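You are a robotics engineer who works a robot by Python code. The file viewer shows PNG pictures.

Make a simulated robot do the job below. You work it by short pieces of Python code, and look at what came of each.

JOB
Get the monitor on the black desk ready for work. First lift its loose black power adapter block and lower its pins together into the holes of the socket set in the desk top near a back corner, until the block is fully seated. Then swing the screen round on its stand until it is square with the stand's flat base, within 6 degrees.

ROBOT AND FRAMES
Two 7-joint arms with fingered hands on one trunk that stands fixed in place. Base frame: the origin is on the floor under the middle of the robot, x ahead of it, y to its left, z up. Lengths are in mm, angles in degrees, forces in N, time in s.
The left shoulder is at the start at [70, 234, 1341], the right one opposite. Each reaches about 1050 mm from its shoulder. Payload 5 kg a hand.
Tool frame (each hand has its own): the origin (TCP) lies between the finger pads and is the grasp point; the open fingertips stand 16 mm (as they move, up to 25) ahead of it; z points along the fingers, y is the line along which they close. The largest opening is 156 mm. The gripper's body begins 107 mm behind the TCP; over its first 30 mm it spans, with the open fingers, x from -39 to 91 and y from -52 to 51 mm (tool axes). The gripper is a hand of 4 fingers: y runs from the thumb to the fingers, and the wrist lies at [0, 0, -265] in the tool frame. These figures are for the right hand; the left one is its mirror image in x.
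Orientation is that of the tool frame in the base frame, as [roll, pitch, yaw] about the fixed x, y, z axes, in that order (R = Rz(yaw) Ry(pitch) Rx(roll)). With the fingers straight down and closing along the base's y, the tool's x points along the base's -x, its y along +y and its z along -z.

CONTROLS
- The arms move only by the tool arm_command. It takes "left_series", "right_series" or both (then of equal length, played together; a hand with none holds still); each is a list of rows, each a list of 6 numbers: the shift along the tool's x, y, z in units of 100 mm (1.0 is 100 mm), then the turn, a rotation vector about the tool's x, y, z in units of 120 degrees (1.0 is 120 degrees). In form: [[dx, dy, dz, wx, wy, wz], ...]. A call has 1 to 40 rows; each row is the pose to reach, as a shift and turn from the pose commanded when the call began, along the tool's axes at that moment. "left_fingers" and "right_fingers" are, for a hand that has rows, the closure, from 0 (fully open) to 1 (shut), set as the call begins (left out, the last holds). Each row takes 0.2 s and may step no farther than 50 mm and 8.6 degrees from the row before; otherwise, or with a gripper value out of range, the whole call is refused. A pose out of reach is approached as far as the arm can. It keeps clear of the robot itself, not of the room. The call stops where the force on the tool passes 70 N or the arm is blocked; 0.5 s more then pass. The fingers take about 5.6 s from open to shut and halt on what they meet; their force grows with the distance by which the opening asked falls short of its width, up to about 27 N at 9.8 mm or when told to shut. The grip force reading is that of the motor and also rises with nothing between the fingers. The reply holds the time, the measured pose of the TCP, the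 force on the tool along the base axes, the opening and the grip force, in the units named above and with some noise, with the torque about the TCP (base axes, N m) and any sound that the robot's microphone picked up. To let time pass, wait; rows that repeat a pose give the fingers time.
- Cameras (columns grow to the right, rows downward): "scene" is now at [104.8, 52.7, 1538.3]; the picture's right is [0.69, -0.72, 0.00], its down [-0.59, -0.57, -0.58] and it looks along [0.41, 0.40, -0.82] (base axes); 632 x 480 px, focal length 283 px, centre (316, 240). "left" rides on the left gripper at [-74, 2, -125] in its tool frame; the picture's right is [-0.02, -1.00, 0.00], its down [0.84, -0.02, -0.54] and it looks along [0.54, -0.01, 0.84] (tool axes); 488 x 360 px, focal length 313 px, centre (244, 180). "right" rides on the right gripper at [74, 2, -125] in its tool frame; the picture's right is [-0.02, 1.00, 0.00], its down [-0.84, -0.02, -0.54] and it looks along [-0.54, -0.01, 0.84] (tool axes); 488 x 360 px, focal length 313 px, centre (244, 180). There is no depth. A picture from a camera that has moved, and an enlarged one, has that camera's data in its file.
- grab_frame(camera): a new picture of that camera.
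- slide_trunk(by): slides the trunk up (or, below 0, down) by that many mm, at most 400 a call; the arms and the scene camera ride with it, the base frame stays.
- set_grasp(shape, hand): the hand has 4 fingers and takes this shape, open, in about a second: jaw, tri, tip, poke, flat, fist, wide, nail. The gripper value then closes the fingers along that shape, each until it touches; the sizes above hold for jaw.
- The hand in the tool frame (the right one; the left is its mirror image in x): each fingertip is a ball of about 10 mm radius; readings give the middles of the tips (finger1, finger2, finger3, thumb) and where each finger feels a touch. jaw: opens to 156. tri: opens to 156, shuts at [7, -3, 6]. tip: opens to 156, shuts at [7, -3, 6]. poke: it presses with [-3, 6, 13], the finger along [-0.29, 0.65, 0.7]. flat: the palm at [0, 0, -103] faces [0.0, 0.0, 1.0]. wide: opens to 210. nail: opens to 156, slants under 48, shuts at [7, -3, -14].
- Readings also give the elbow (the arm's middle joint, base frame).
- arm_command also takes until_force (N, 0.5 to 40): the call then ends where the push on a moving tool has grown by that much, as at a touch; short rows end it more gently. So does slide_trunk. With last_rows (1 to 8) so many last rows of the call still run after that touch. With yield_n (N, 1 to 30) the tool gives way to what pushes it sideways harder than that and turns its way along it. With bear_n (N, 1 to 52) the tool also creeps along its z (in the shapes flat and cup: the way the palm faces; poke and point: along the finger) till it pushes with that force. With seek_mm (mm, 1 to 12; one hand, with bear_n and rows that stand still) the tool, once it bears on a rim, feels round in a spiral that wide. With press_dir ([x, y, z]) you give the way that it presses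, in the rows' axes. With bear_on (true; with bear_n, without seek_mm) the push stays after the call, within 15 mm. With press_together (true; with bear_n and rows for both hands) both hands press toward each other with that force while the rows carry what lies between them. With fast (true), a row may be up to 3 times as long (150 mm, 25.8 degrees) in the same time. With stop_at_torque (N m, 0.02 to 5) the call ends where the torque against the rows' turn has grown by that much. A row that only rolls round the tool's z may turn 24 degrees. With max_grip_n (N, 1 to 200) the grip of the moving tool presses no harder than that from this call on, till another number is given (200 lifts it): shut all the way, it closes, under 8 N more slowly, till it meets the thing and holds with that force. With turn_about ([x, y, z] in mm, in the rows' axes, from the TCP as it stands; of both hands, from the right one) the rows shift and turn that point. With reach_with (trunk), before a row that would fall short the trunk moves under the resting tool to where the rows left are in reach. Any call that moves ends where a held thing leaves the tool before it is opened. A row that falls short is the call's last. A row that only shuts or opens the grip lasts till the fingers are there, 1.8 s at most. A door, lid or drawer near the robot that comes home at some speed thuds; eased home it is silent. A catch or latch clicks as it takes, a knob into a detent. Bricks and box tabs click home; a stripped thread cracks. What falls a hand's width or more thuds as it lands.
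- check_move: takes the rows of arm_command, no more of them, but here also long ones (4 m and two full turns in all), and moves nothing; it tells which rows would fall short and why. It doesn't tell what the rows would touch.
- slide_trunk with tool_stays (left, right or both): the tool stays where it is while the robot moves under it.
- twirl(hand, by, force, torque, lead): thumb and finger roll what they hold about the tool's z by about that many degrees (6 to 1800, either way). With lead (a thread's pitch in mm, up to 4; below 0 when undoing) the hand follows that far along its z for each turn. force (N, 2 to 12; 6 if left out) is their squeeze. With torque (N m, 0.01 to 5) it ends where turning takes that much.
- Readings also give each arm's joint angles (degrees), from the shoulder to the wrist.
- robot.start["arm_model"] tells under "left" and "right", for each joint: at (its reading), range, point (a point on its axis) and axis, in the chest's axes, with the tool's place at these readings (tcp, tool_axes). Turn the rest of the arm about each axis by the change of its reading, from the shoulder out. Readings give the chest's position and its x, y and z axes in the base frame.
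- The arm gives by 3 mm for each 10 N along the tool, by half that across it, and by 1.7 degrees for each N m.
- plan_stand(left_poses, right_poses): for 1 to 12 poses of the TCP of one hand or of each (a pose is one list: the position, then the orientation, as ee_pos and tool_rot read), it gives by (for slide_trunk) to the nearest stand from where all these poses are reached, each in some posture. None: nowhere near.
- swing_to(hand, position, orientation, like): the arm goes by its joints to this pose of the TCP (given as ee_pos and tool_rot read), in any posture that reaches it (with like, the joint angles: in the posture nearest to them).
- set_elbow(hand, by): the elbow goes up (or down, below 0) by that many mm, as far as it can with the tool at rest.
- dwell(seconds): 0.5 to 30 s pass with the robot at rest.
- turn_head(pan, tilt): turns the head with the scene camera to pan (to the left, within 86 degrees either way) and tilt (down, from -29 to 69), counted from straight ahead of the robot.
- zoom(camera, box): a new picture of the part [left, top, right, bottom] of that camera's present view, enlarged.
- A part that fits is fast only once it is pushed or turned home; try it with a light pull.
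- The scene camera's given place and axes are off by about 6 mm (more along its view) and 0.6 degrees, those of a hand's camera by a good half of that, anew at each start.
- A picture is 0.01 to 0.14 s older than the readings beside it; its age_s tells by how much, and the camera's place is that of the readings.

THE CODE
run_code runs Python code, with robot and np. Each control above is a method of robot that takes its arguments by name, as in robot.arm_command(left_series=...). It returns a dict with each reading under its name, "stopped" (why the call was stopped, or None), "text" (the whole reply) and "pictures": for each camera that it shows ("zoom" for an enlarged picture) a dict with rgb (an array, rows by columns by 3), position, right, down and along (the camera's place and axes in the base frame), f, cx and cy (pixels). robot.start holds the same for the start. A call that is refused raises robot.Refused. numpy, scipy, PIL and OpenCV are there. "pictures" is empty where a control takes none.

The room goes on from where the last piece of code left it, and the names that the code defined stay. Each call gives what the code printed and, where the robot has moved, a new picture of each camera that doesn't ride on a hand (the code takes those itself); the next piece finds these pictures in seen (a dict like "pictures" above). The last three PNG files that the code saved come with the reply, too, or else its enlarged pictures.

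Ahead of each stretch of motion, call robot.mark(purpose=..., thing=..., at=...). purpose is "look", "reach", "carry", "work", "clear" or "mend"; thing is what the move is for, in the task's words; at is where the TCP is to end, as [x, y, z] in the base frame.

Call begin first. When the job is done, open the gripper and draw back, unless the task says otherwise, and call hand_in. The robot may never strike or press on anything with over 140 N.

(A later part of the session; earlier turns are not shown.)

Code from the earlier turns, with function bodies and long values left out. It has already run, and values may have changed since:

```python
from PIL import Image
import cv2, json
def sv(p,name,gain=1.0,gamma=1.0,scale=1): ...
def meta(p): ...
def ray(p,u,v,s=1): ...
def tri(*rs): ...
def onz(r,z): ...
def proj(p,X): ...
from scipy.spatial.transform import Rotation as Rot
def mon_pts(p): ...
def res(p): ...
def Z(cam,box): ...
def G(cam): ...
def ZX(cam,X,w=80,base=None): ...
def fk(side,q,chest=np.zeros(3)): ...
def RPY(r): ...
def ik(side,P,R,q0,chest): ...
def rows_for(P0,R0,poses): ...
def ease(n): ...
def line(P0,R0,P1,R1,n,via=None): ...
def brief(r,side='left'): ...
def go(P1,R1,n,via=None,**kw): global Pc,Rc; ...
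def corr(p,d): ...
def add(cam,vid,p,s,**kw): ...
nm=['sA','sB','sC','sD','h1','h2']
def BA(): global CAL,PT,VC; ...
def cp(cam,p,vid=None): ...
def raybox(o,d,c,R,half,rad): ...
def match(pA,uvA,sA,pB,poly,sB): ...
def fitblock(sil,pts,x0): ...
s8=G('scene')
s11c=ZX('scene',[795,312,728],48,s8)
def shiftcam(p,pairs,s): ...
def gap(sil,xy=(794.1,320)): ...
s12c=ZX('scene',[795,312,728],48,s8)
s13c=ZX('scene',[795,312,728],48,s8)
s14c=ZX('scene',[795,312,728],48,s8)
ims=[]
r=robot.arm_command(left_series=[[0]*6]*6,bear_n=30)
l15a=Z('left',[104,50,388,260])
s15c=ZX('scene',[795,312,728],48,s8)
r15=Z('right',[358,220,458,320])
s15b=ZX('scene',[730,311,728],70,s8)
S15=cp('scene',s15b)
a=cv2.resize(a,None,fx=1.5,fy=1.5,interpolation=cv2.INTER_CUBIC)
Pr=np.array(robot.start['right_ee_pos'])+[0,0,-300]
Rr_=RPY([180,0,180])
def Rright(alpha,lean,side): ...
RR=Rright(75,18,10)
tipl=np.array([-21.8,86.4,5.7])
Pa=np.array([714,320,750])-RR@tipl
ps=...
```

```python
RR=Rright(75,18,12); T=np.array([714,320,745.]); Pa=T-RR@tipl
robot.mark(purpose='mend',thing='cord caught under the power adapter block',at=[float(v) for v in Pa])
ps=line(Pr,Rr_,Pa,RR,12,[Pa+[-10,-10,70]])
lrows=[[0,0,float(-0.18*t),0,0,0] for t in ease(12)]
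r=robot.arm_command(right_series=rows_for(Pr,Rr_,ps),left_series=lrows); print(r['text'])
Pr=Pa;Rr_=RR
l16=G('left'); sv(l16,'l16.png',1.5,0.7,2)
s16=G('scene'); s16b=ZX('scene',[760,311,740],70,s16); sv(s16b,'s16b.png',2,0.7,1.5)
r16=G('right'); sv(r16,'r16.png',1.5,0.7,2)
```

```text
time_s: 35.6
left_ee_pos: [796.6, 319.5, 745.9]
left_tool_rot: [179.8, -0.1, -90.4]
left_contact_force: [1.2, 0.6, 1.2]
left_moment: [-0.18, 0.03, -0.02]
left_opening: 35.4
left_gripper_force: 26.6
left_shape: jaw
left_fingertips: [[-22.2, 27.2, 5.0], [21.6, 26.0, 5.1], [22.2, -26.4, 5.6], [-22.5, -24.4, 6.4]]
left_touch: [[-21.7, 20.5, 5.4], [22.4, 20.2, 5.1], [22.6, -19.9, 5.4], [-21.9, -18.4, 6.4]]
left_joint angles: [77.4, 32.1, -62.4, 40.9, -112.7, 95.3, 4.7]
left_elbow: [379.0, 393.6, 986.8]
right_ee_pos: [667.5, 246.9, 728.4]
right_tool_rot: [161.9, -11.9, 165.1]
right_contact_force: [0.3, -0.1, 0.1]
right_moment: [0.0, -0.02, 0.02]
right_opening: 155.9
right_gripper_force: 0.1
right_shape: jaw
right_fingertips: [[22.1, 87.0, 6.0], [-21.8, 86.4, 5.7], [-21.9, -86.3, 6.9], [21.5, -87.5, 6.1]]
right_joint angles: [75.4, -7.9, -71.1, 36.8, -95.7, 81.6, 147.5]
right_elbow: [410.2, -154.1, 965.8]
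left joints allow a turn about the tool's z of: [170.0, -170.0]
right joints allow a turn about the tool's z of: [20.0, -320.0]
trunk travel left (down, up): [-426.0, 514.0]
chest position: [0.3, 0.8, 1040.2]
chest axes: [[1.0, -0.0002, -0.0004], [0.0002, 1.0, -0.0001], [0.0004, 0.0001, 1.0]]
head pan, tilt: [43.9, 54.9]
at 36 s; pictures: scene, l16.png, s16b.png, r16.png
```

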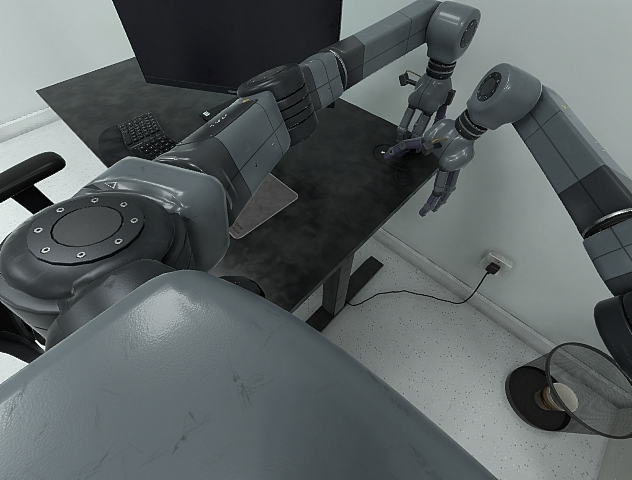

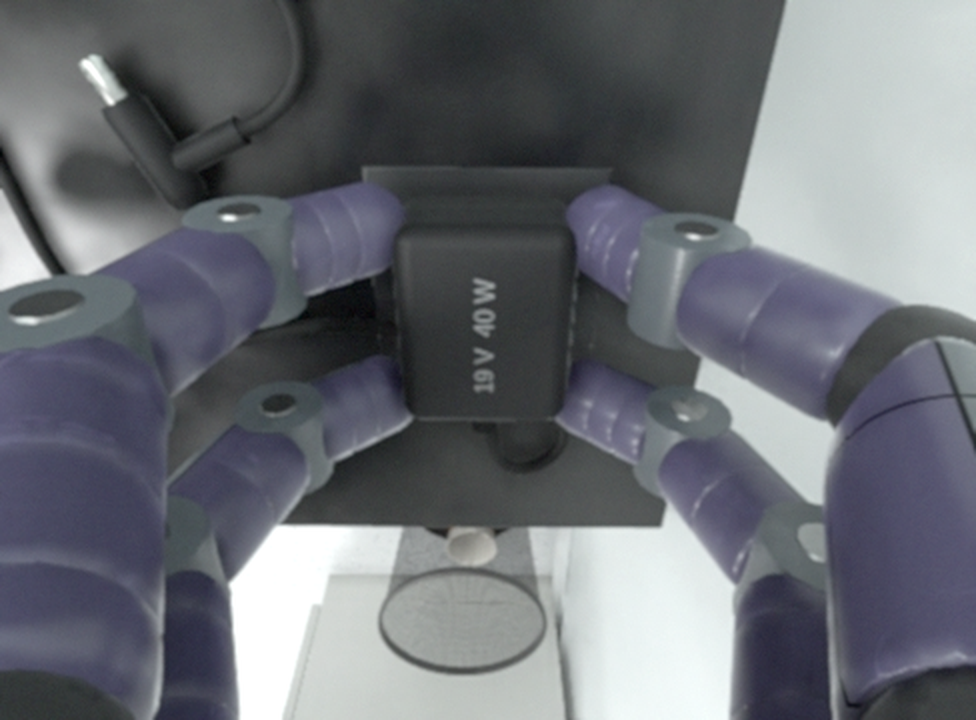

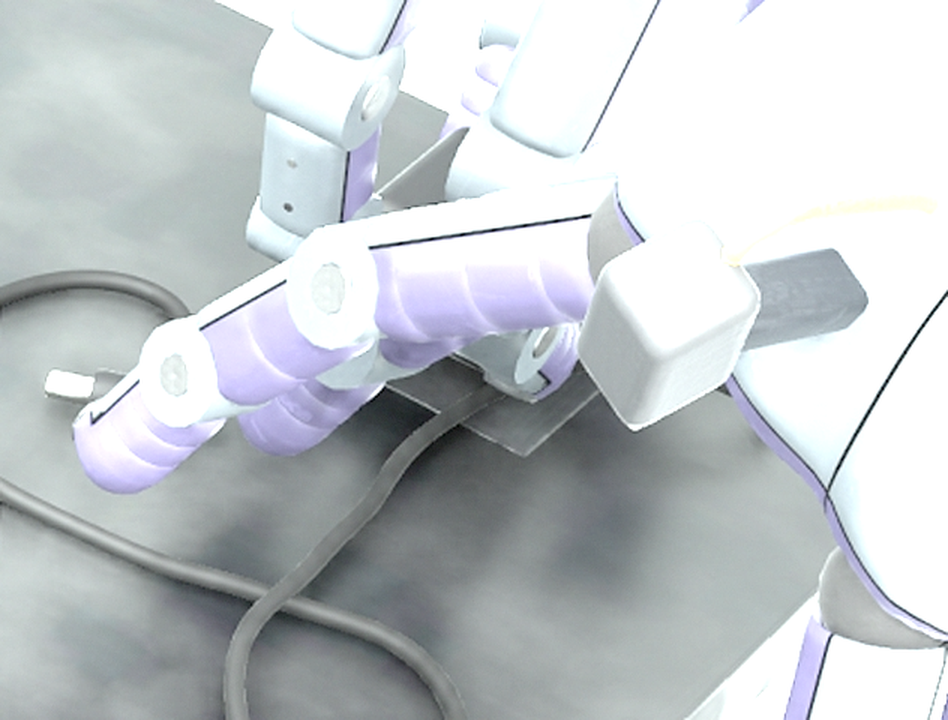

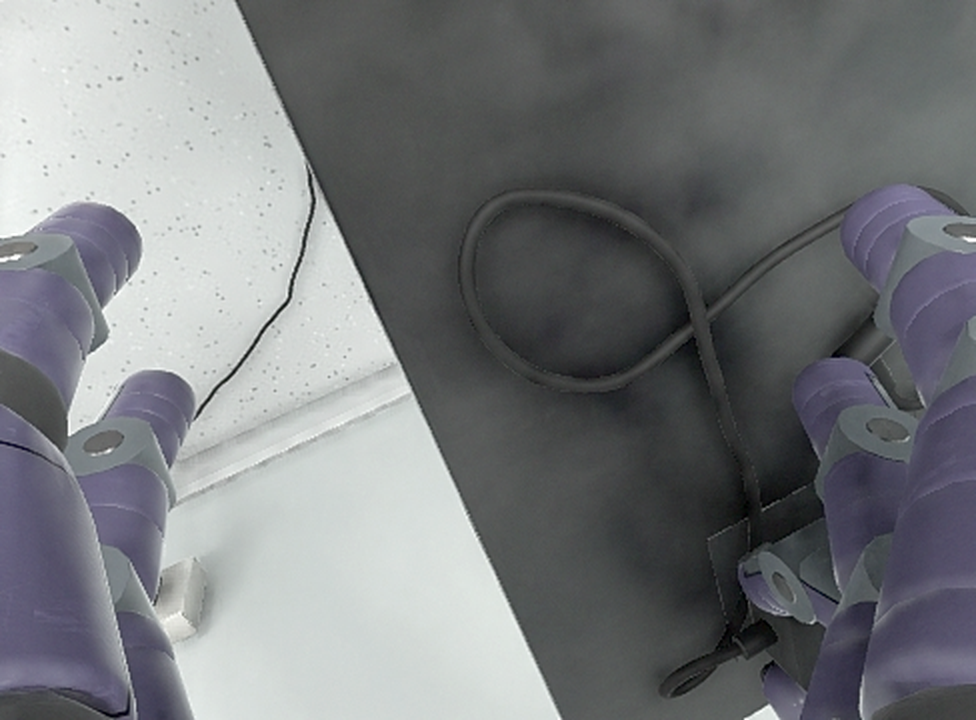

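```python
Pa=Pr+[1,-1,-9]
r=robot.arm_command(right_series=rows_for(Pr,Rr_,line(Pr,Rr_,Pa,Rr_,5)),left_series=[[0,0,float(-0.11*t),0,0,0] for t in ease(5)]); print(r['text']); Pr=Pa
l17a=Z('left',[104,50,388,260]); sv(l17a,'l17a.png',1.5,0.7,2)
s17b=ZX('scene',[760,311,740],70,s16); sv(s17b,'s17b.png',2,0.7,1.5)
r17=Z('right',[268,160,488,360]); sv(r17,'r17.png',2,0.7,2)
```

```text
time_s: 37.1
left_ee_pos: [795.5, 319.3, 755.1]
left_tool_rot: [179.8, -0.1, -90.4]
left_contact_force: [0.5, -0.5, -1.5]
left_moment: [0.08, 0.0, 0.02]
left_opening: 35.4
left_gripper_force: 26.0
left_shape: jaw
left_fingertips: [[-22.2, 27.2, 5.0], [21.6, 26.0, 5.1], [22.2, -26.4, 5.6], [-22.5, -24.4, 6.4]]
left_touch: [[-22.0, 21.2, 4.9], [22.1, 20.4, 5.7], [22.6, -20.0, 5.0], [-22.5, -18.8, 6.1]]
left_joint angles: [78.1, 32.1, -62.4, 40.9, -112.7, 96.1, 4.7]
left_elbow: [381.9, 393.1, 988.9]
right_ee_pos: [668.7, 244.6, 720.1]
right_tool_rot: [161.9, -11.9, 165.1]
right_contact_force: [-0.7, -0.2, -0.6]
right_moment: [-0.02, -0.02, 0.0]
right_opening: 155.9
right_gripper_force: 0.1
right_shape: jaw
right_fingertips: [[22.1, 87.0, 6.0], [-21.8, 86.4, 5.7], [-21.9, -86.3, 6.9], [21.5, -87.5, 6.1]]
right_joint angles: [74.8, -7.8, -71.3, 36.4, -95.8, 81.0, 146.9]
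right_elbow: [405.0, -154.9, 961.1]
left joints allow a turn about the tool's z of: [170.0, -170.0]
right joints allow a turn about the tool's z of: [20.0, -320.0]
trunk travel left (down, up): [-426.0, 514.0]
chest position: [0.3, 0.8, 1040.4]
chest axes: [[1.0, -0.0001, -0.0004], [0.0001, 1.0, -0.0001], [0.0004, 0.0001, 1.0]]
head pan, tilt: [43.9, 54.9]
at 37 s; pictures: scene, l17a.png, s17b.png, r17.png
```

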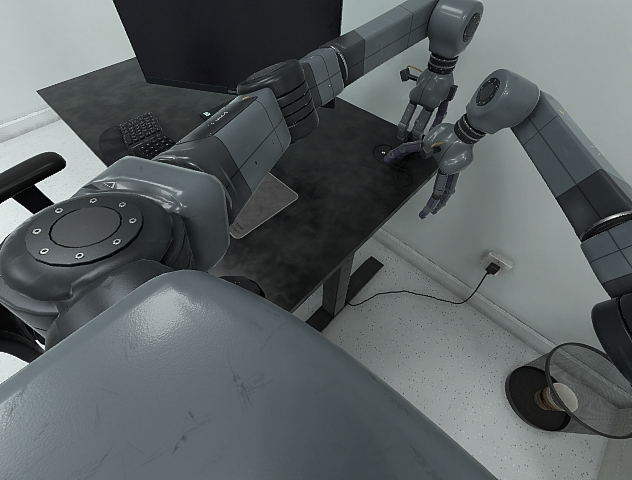

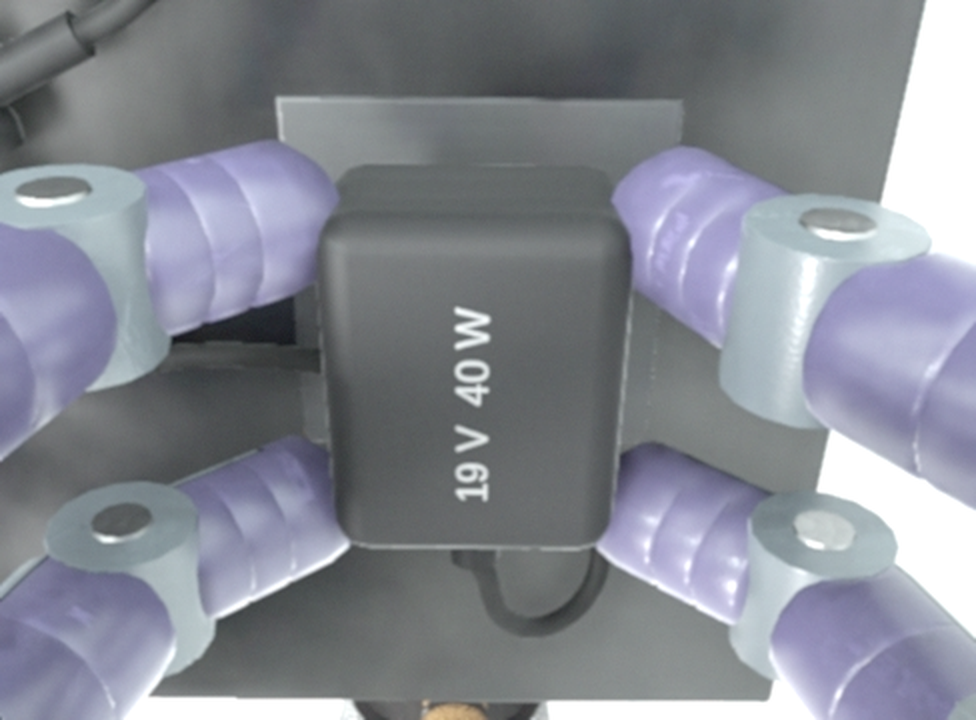

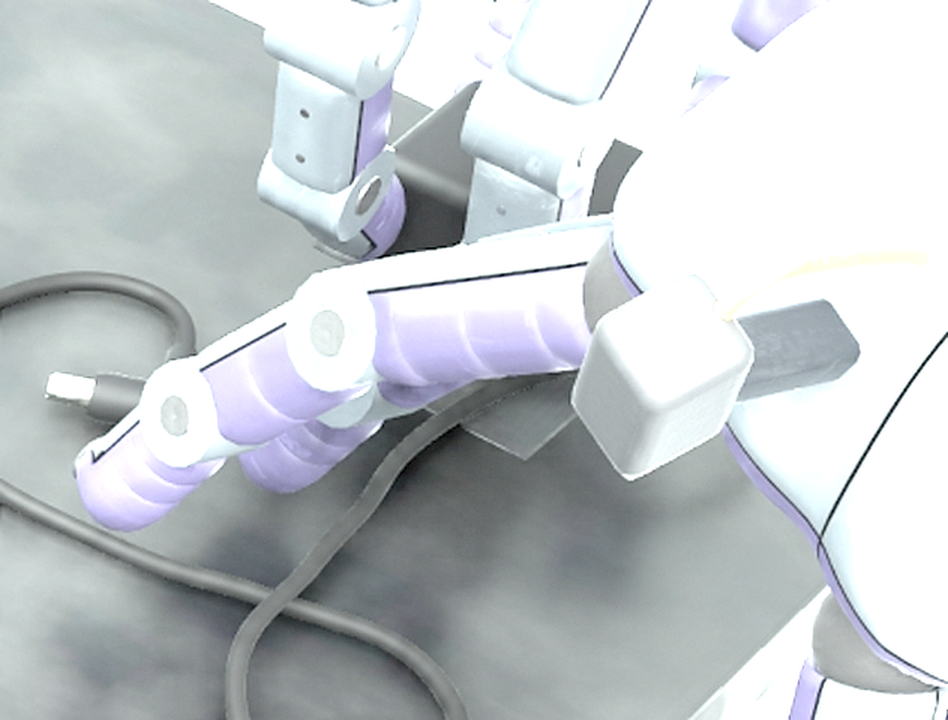

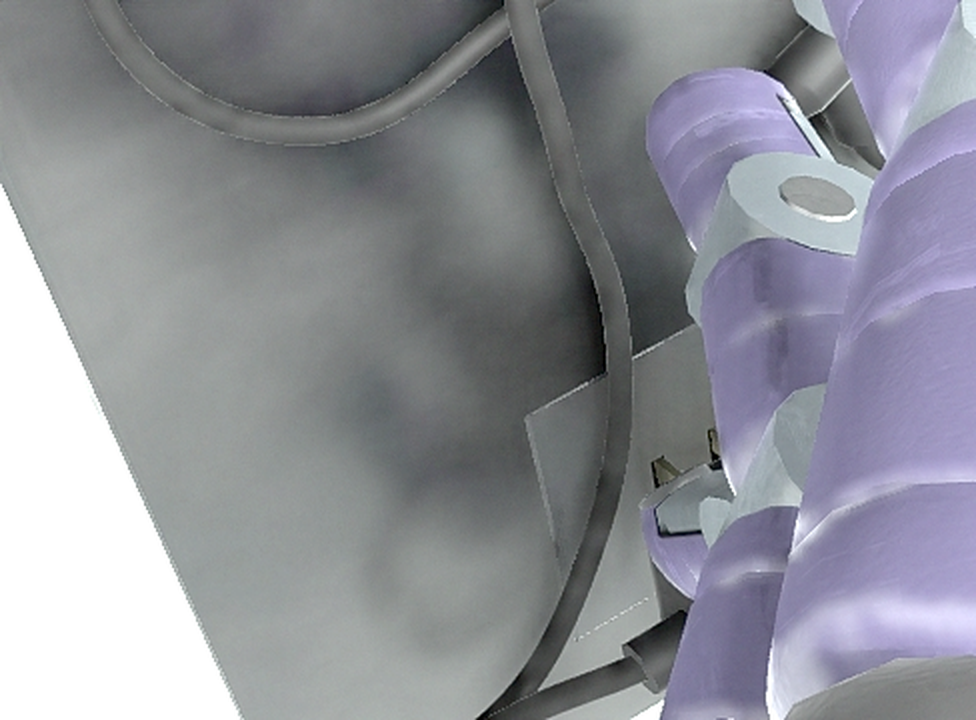

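```python
r=robot.arm_command(right_series=rows_for(Pr,Rr_,[(Pr+[0.5*k,0,-1.5*k],Rr_) for k in range(1,8)]),until_force=2); brief(r,'right')
print('tip',np.array(r['right_ee_pos'])+RPY(r['right_tool_rot'])@tipl)
r18=Z('right',[268,160,488,360]); sv(r18,'r18.png',2,0.7,2)
```

```text
stopped stopped in row 7 (right hand): the force on the tool changed by as much as was asked; the commanded pose now lies on the row's line, as far along as the tool got
time_s 39.4
right_ee_pos [671.0, 244.5, 710.9]
right_tool_rot [161.7, -11.8, 165.2]
right_contact_force [-0.2, 0.2, 1.9]
right_moment [0.15, -0.09, 0.02]
right_opening 155.9
right_gripper_force 0.0
right_shape jaw
right_fingertips [[22.1, 87.0, 6.0], [-21.8, 87.6, 5.6], [-21.9, -86.3, 6.9], [21.5, -87.5, 6.1]]
right_touch [None, [-23.8, 85.6, 14.3], None, None]
right_joint angles [74.3, -8.4, -71.4, 34.9, -95.8, 80.1, 145.8]
right_elbow [401.7, -153.4, 956.5]
right joints allow a turn about the tool's z of [20.0, -310.0]
trunk travel left (down, up) [-426.0, 514.0]
chest position [0.1, 0.8, 1040.2]
chest axes [[1.0, 0.0, -0.0002], [0.0, 1.0, -0.0001], [0.0002, 0.0001, 1.0]]
head pan, tilt [43.9, 54.9]
stopped in row 7 (right hand) the force on the tool changed by as much as was asked; the commanded pose now lies on the row's line, as far along as the tool got
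tip [717.34 318.95 727.7 ]
at 39 s; pictures: scene, r18.png
```

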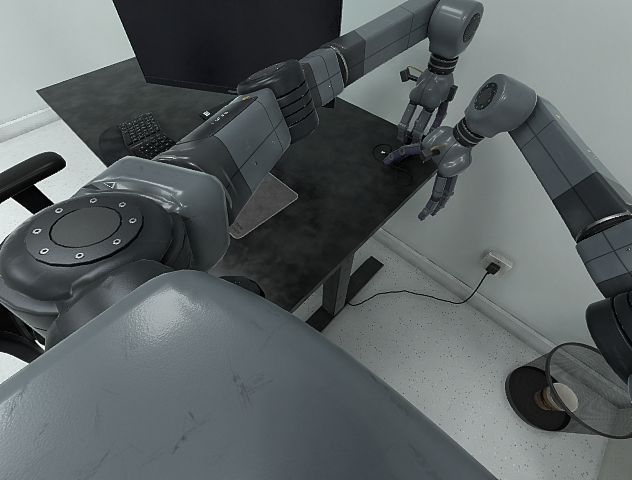

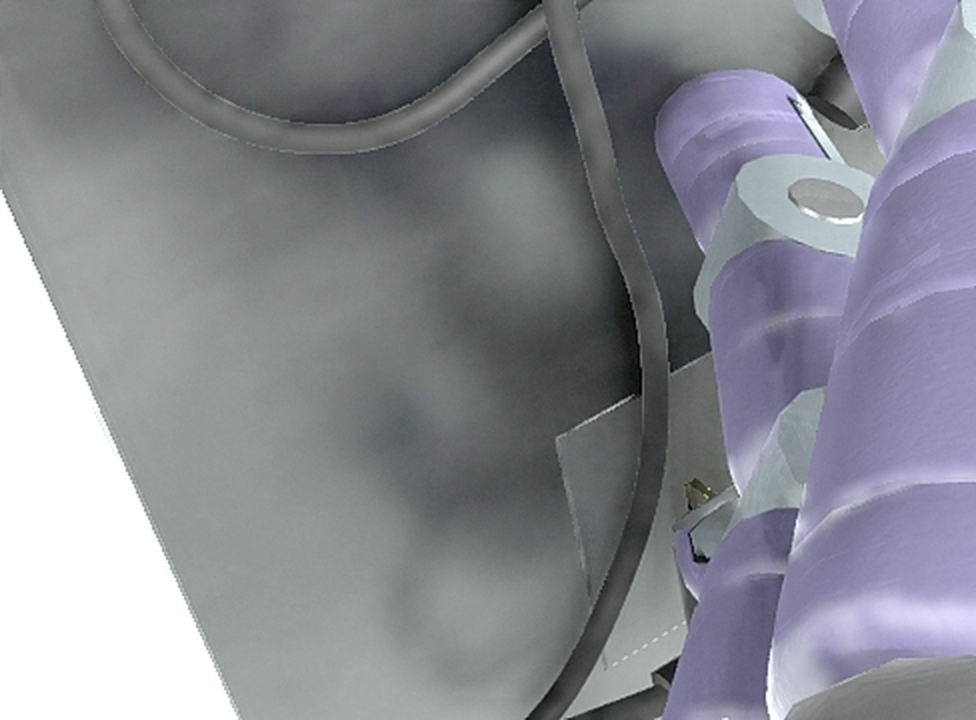

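```python
Pr=np.array([671.3,244.5,710.5]); Pa=Pr+[12,-48,1.0]
robot.mark(purpose='mend',thing='cord caught under the power adapter block',at=[float(v) for v in Pa])
r=robot.arm_command(right_series=rows_for(Pr,Rr_,line(Pr+[0,0,1.0],Rr_,Pa,Rr_,9,[Pr+[0,-30,1.0]])),until_force=8); brief(r,'right'); Pr=Pa
print('tip',np.array(r['right_ee_pos'])+RPY(r['right_tool_rot'])@tipl, r['left_contact_force'])
r19=G('right'); sv(r19,'r19.png',2,0.7,2)
s19b=ZX('scene',[760,300,740],70,s16); sv(s19b,'s19b.png',2,0.7,1.5)
l19=G('left'); sv(l19,'l19.png',1.5,0.7,2)
```

```text
stopped None
time_s 42.1
right_ee_pos [683.0, 197.0, 711.7]
right_tool_rot [161.7, -11.8, 165.2]
right_contact_force [-0.4, 0.9, 1.8]
right_moment [0.08, -0.06, 0.0]
right_opening 155.7
right_gripper_force 0.1
right_shape jaw
right_fingertips [[22.1, 87.0, 6.0], [-21.8, 87.6, 5.6], [-21.9, -86.3, 6.9], [21.9, -88.2, 5.6]]
right_touch [None, [-24.0, 84.6, 13.8], None, None]
right_joint angles [73.5, -1.3, -71.2, 41.4, -95.1, 81.5, 145.2]
right_elbow [410.3, -193.7, 953.6]
right joints allow a turn about the tool's z of [20.0, -310.0]
trunk travel left (down, up) [-426.0, 514.0]
chest position [0.1, 0.8, 1040.2]
chest axes [[1.0, 0.0, -0.0002], [0.0, 1.0, -0.0001], [0.0002, 0.0001, 1.0]]
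head pan, tilt [43.9, 54.9]
tip [729.34 271.45 728.5 ] [0.3, -1.2, -1.1]
at 42 s; pictures: scene, r19.png, s19b.png, l19.png
```

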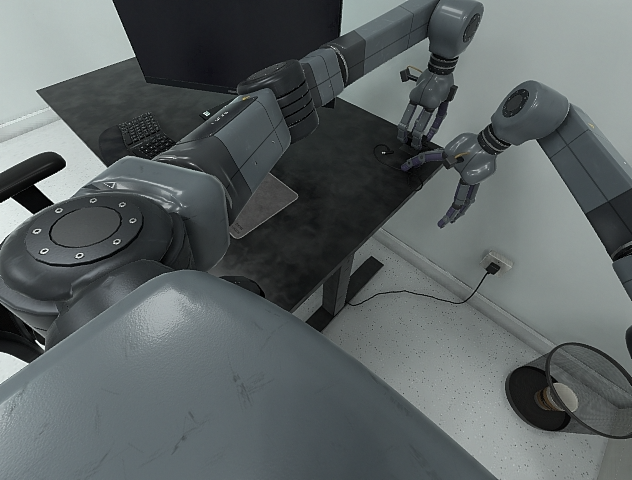

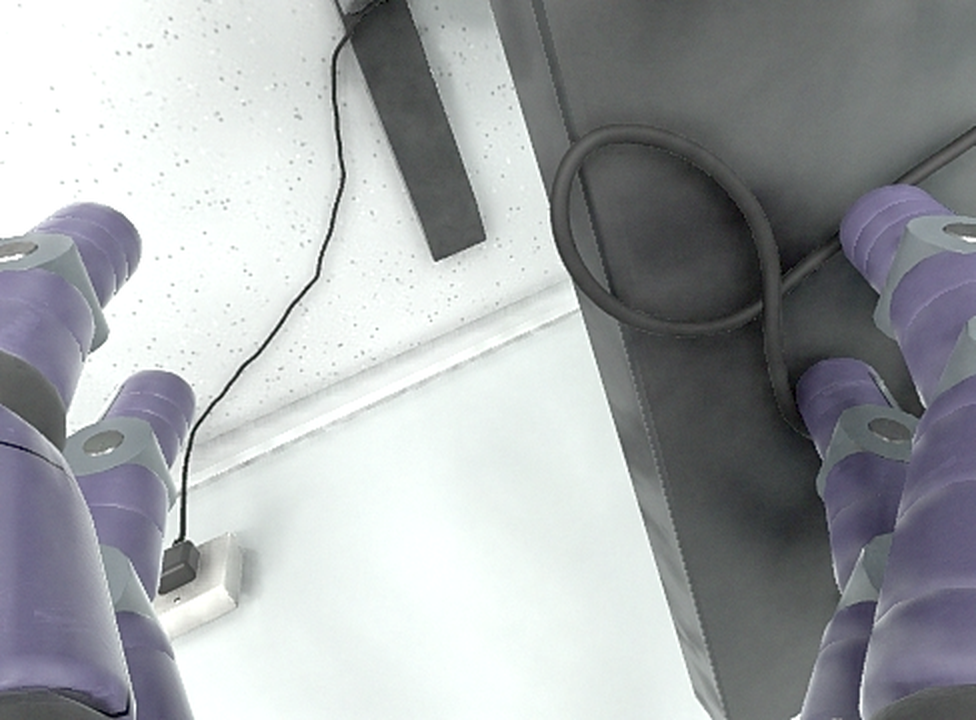

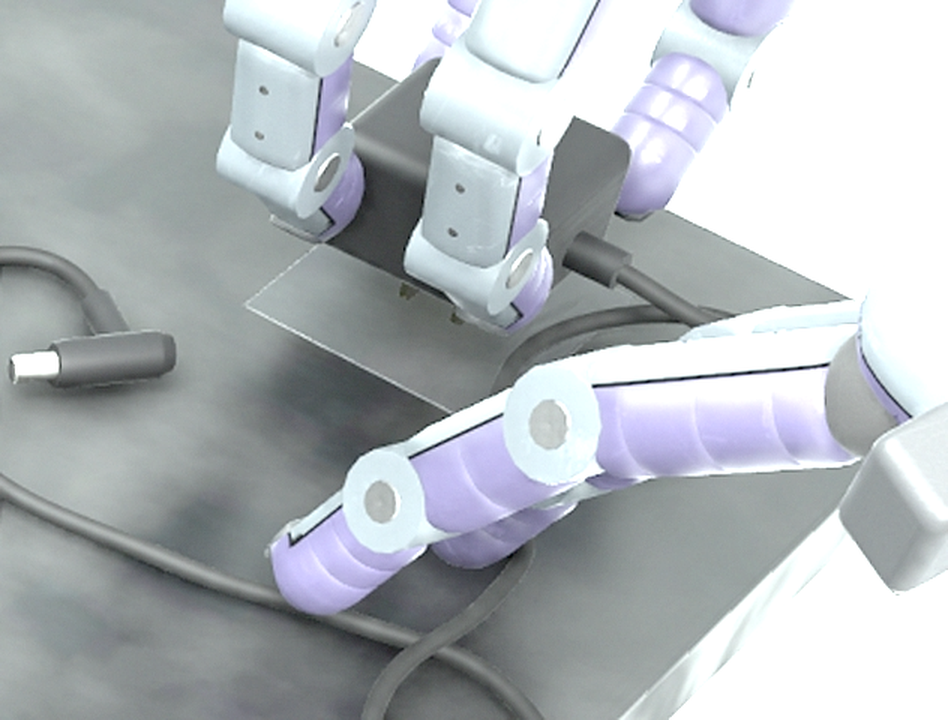

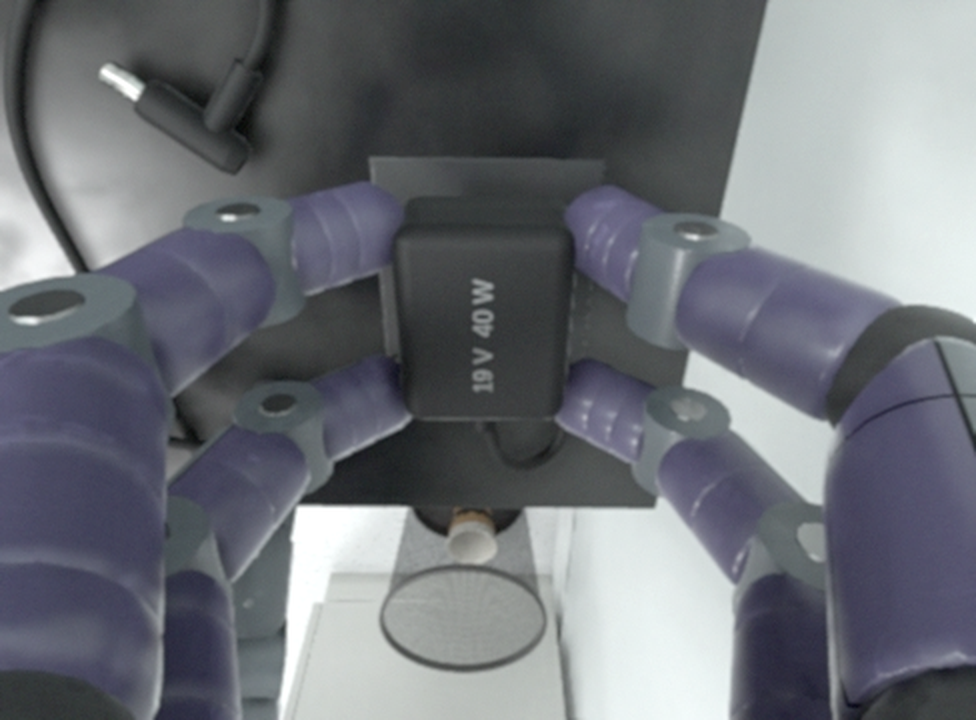

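```python
def footprint(name):
    p=ZX('scene',[785,298,726],40,s16); q=cp('scene',p)
    a=(np.clip(p['rgb']/255*2.5,0,1)**0.7*255).astype(np.uint8); a=cv2.resize(a,None,fx=1.5,fy=1.5,interpolation=cv2.INTER_CUBIC)
    cv2.polylines(a,[(proj(q,[[774,295,724],[814,295,724],[814,345,724],[774,345,724]])*1.5).astype(np.int32)],True,(255,0,0),1)
    for n in nm[:4]: cv2.circle(a,tuple(int(v) for v in proj(q,PT[n])*1.5),3,(0,255,0),1)
    Image.fromarray(a).save(name); return q
q19=footprint('fp.png')
print([onz(ray(cp('scene',s19b),*u,1.5),724) for u in [(498,385),(520,355),(560,330),(610,317),(660,312)]])
```

```text
[array([775.92, 294.97, 724.  ]), array([787.58, 296.88, 724.  ]), array([800.56, 295.16, 724.  ]), array([811.63, 289.76, 724.  ]), array([820.4 , 282.93, 724.  ])]
at 42 s; pictures: fp.png
```

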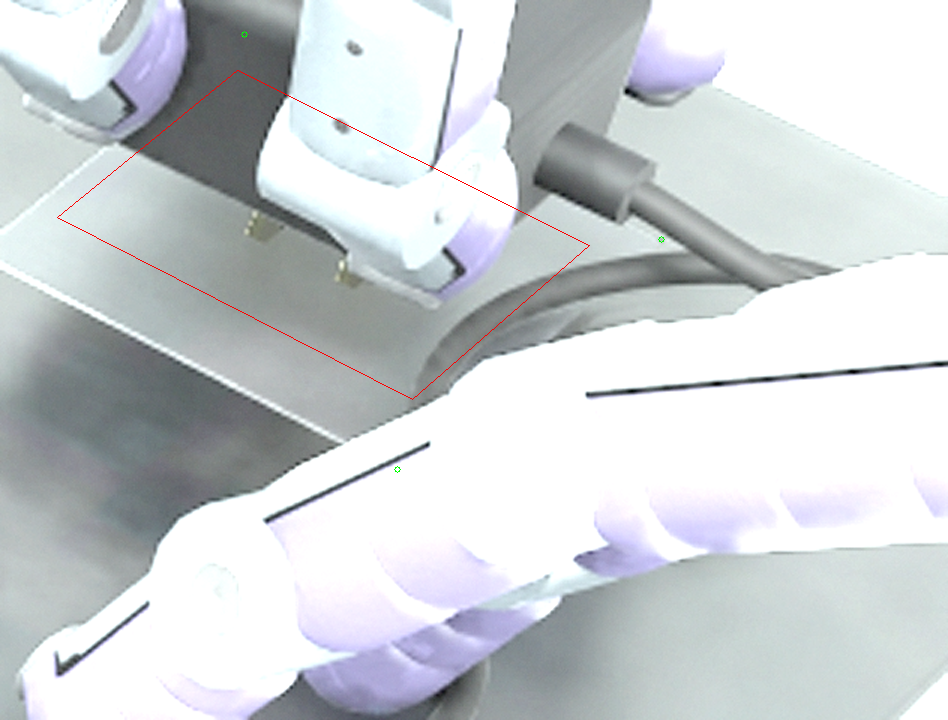

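```python
Pa=Pr+[24,-7,0]
rows=rows_for(Pr,Rr_,line(Pr,Rr_,Pa,Rr_,5))
c=robot.check_move(right_series=rows); print(c['text'])
if c['text'].startswith('every'):
    r=robot.arm_command(right_series=rows,until_force=8); brief(r,'right'); Pr=Pa
    print('tip',np.array(r['right_ee_pos'])+RPY(r['right_tool_rot'])@tipl, r['left_contact_force'])
r20=G('right'); sv(r20,'r20.png',2,0.7,2)
l20=G('left'); sv(l20,'l20.png',1.5,0.7,2)
q20=footprint('fp.png')
```

```text
every row is in reach
right fingertips at the last pose, as now bent (base frame): [[712.0, 276.0, 738.0], [754.0, 266.0, 729.0], [700.0, 108.0, 676.0], [658.0, 118.0, 685.0]]
stopped None
time_s 43.9
right_ee_pos [706.8, 190.5, 712.2]
right_tool_rot [161.8, -11.9, 165.2]
right_contact_force [0.1, 0.0, 0.0]
right_moment [0.04, -0.04, 0.04]
right_opening 155.4
right_gripper_force 0.0
right_shape jaw
right_fingertips [[22.1, 87.0, 6.0], [-23.0, 87.8, 6.1], [-21.9, -86.3, 6.9], [22.5, -86.8, 5.8]]
right_touch [None, [-24.8, 83.6, 13.5], None, None]
right_joint angles [75.2, -4.8, -70.6, 32.5, -94.4, 81.9, 140.1]
right_elbow [411.2, -173.3, 960.2]
right joints allow a turn about the tool's z of [30.0, -310.0]
trunk travel left (down, up) [-426.0, 514.0]
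chest position [0.1, 0.9, 1040.2]
chest axes [[1.0, -0.0001, -0.0002], [0.0001, 1.0, -0.0002], [0.0002, 0.0002, 1.0]]
head pan, tilt [43.9, 54.9]
tip [753.15 264.99 728.81] [0.6, -0.8, -1.7]
at 44 s; pictures: scene, r20.png, l20.png, fp.png
```

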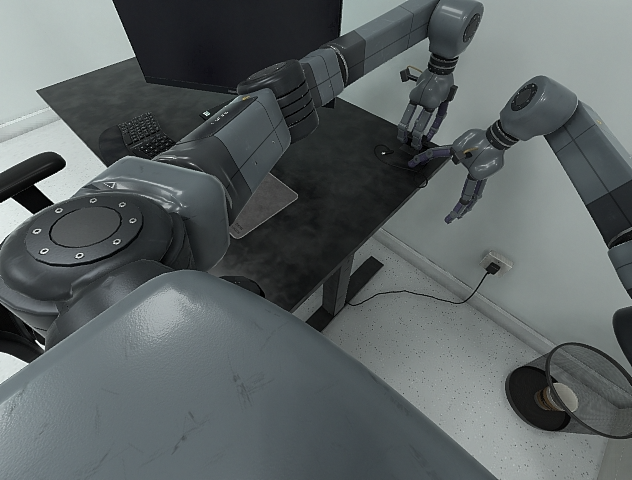

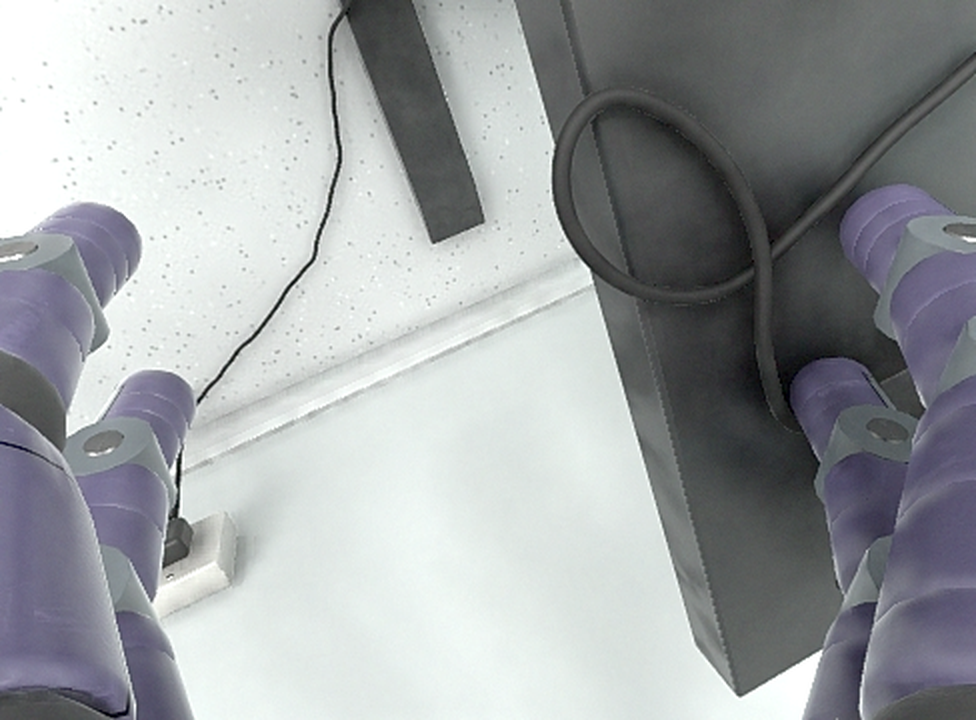

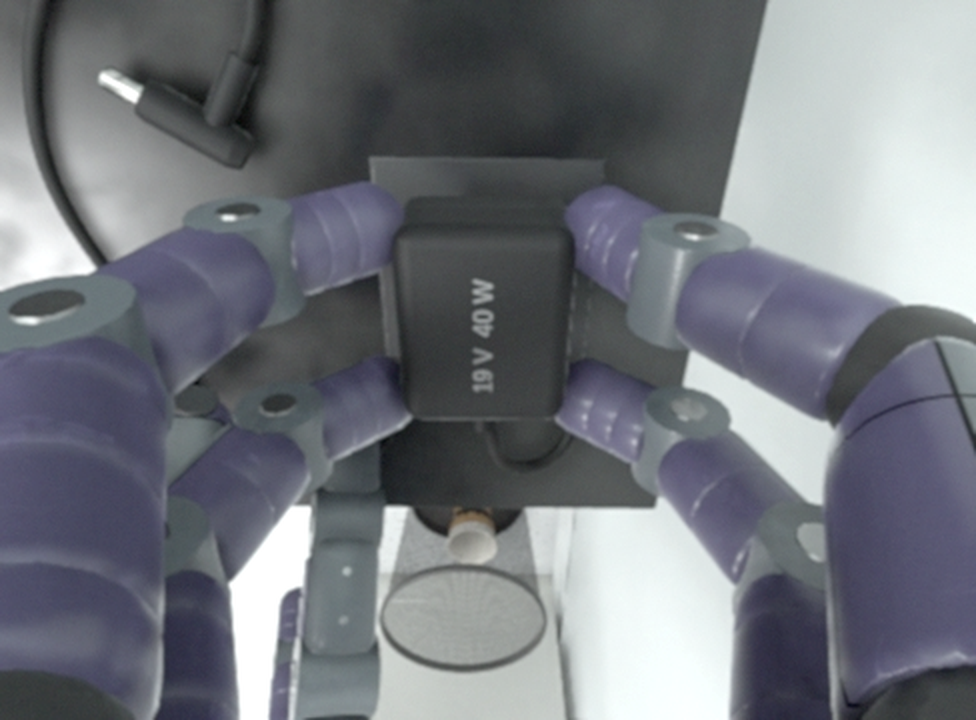

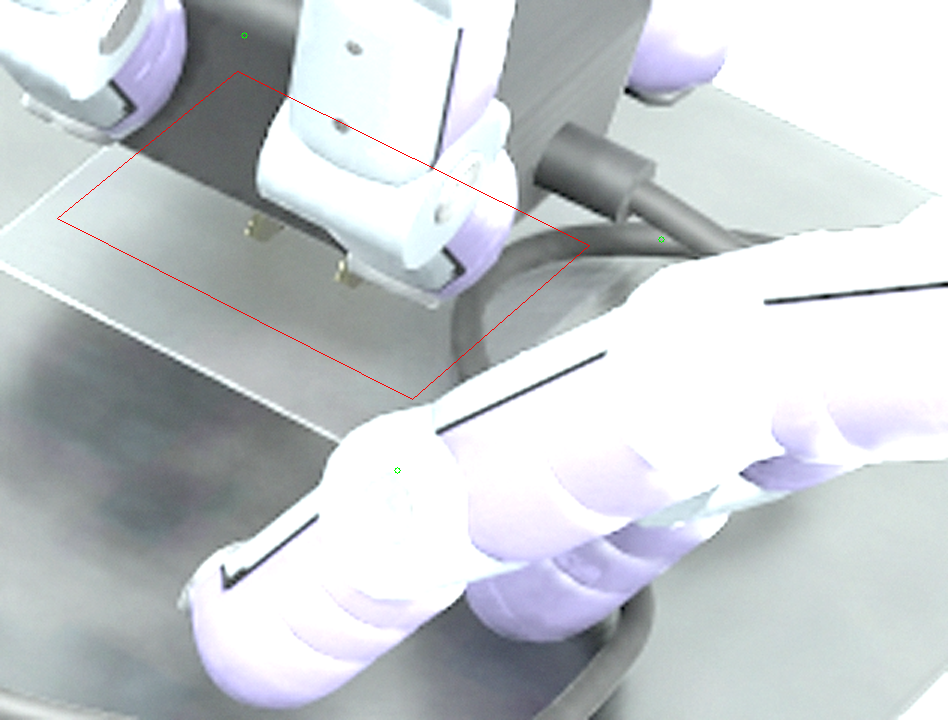

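```python
Pa=Pr+[-44,-2,-0.3]
robot.mark(purpose='mend',thing='cord caught under the power adapter block',at=[float(v) for v in Pa])
r=robot.arm_command(right_series=rows_for(Pr,Rr_,line(Pr,Rr_,Pa,Rr_,8)),until_force=8); brief(r,'right'); Pr=Pa
print('tip',np.array(r['right_ee_pos'])+RPY(r['right_tool_rot'])@tipl, r['left_contact_force'])
r21=G('right'); sv(r21,'r21.png',2,0.7,2)
l21=G('left'); sv(l21,'l21.png',1.5,0.7,2)
q21=footprint('fp.png')
```

```text
stopped None
time_s 46.2
right_ee_pos [662.1, 187.7, 712.2]
right_tool_rot [161.8, -11.8, 165.1]
right_contact_force [0.1, 0.1, 1.5]
right_moment [0.06, -0.05, -0.02]
right_opening 155.8
right_gripper_force 0.1
right_shape jaw
right_fingertips [[22.1, 87.0, 6.0], [-21.8, 87.1, 6.0], [-21.9, -86.3, 6.9], [22.5, -86.8, 5.8]]
right_touch [None, [-23.9, 85.3, 13.4], None, None]
right_joint angles [72.2, 3.0, -71.8, 49.6, -95.2, 81.5, 149.1]
right_elbow [409.4, -220.6, 941.7]
right joints allow a turn about the tool's z of [20.0, -320.0]
trunk travel left (down, up) [-426.0, 514.0]
chest position [0.2, 0.8, 1040.2]
chest axes [[1.0, 0.0, -0.0003], [0.0, 1.0, -0.0001], [0.0003, 0.0001, 1.0]]
head pan, tilt [43.9, 54.9]
tip [708.55 262.12 728.86] [0.7, -1.0, -1.1]
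at 46 s; pictures: scene, r21.png, l21.png, fp.png
```

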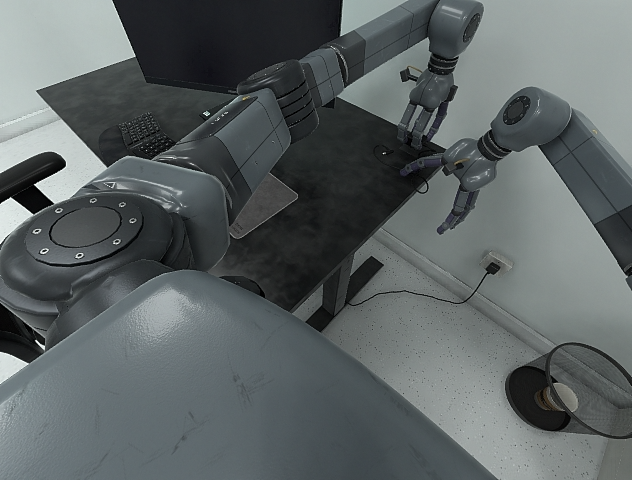

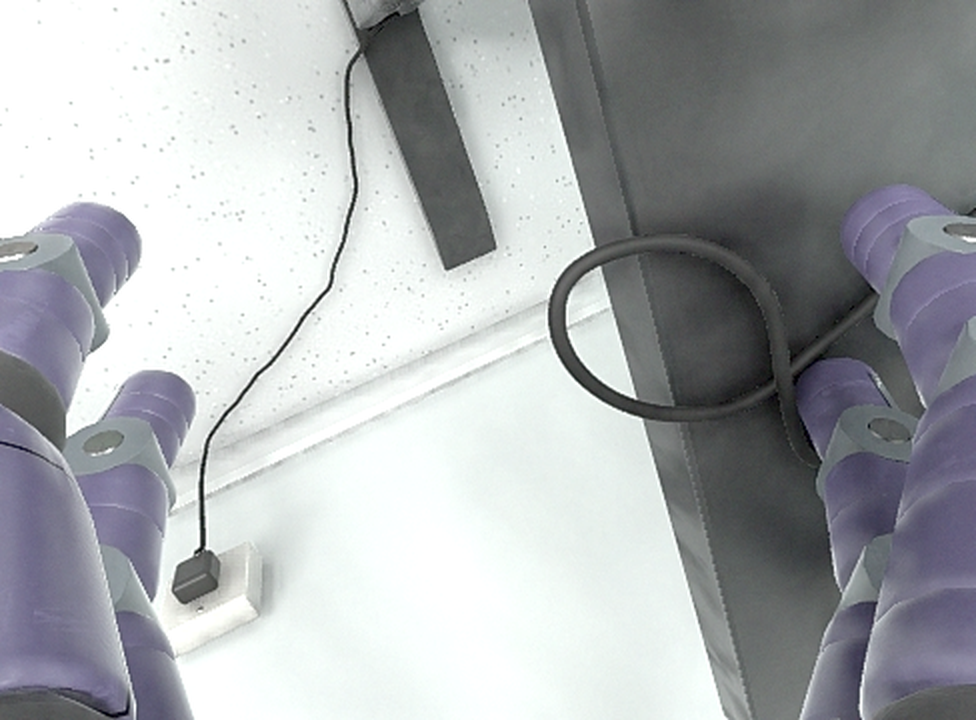

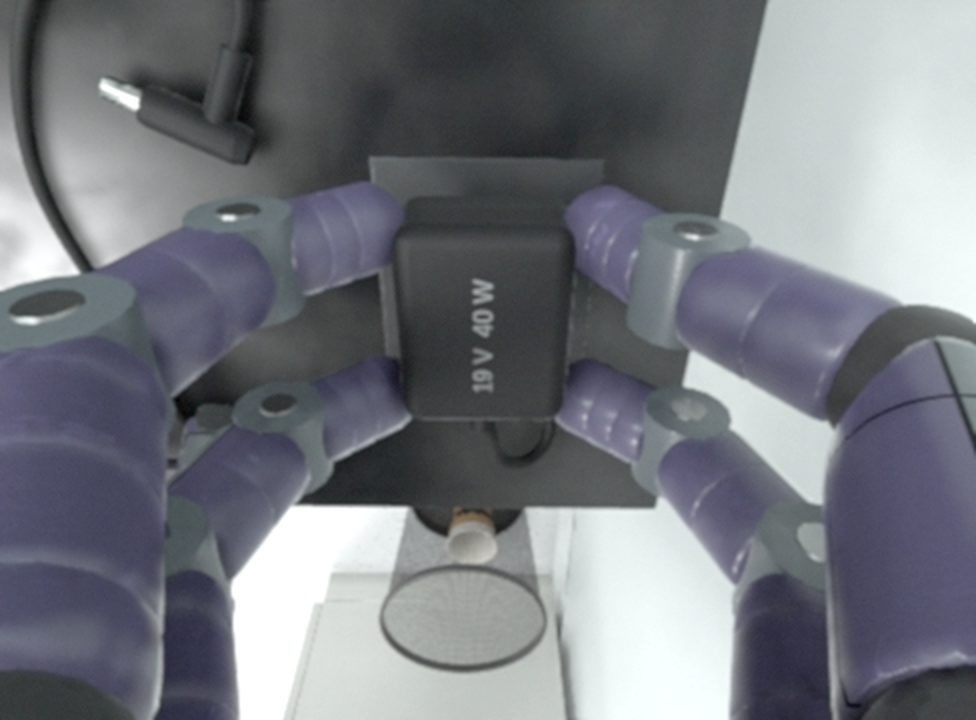

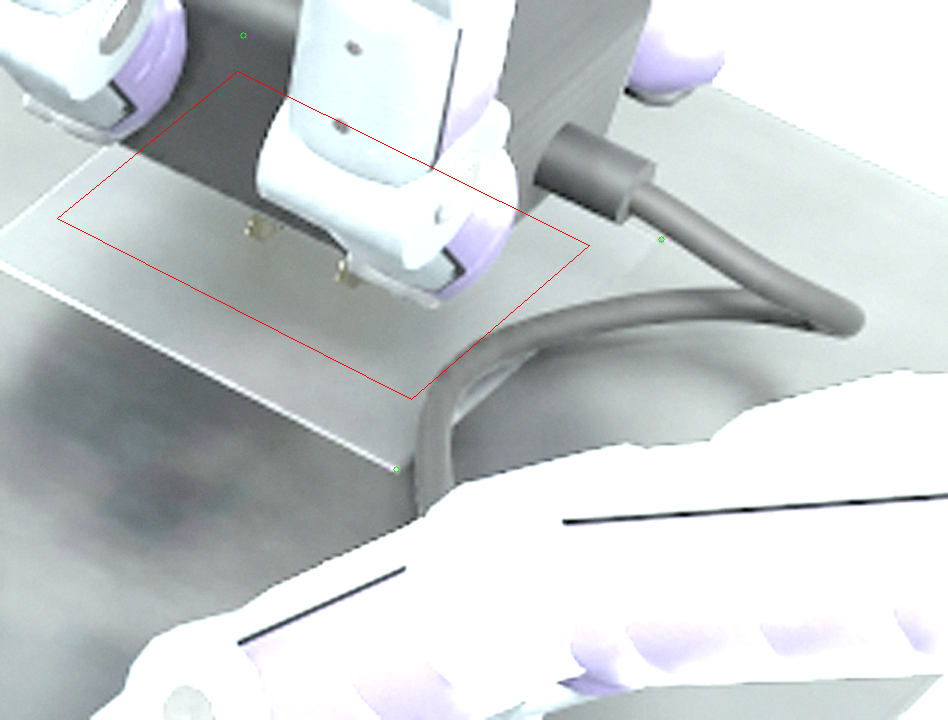

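```python
robot.mark(purpose='work',thing='power adapter block',at=[795,320,743])
Pa=Pr+[-7,-3,0]
r=robot.arm_command(right_series=rows_for(Pr,Rr_,line(Pr,Rr_,Pa,Rr_,5)),left_series=[[0,0,float(0.10*t),0,0,0] for t in ease(5)]); print(r['text']); Pr=Pa
l22a=Z('left',[104,50,388,260]); sv(l22a,'l22a.png',1.5,0.7,2)
q22=footprint('fp.png')
```

```text
time_s: 47.5
left_ee_pos: [795.8, 318.1, 750.1]
left_tool_rot: [179.7, 0.2, -90.6]
left_contact_force: [-1.6, -0.1, 4.5]
left_moment: [-0.01, 0.03, 0.0]
left_opening: 35.4
left_gripper_force: 27.0
left_shape: jaw
left_fingertips: [[-22.2, 27.2, 5.0], [21.6, 26.0, 5.1], [22.2, -26.4, 5.6], [-22.5, -24.4, 6.4]]
left_touch: [[-22.1, 20.5, 5.3], [22.5, 19.8, 5.1], [21.7, -20.0, 5.3], [-21.5, -18.7, 6.1]]
left_joint angles: [77.8, 31.8, -62.6, 40.5, -112.8, 95.5, 4.7]
left_elbow: [379.1, 393.9, 989.6]
right_ee_pos: [656.4, 186.0, 712.2]
right_tool_rot: [161.7, -11.8, 165.1]
right_contact_force: [0.7, 0.3, 1.4]
right_moment: [0.05, -0.02, -0.01]
right_opening: 155.8
right_gripper_force: 0.1
right_shape: jaw
right_fingertips: [[22.1, 87.0, 6.0], [-21.8, 87.1, 6.0], [-21.9, -86.3, 6.9], [22.5, -86.8, 5.8]]
right_touch: [-, [-23.6, 84.5, 14.6], -, -]
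right_joint angles: [71.8, 4.4, -71.9, 52.2, -95.2, 81.5, 150.3]
right_elbow: [406.0, -229.3, 937.1]
left joints allow a turn about the tool's z of: [170.0, -170.0]
right joints allow a turn about the tool's z of: [20.0, -320.0]
trunk travel left (down, up): [-426.0, 514.0]
chest position: [0.3, -0.8, 1040.4]
chest axes: [[1.0, 0.0001, 0.0004], [-0.0001, 1.0, 0.0001], [-0.0004, -0.0001, 1.0]]
head pan, tilt: [43.9, 54.9]
at 47 s; pictures: scene, l22a.png, fp.png
```

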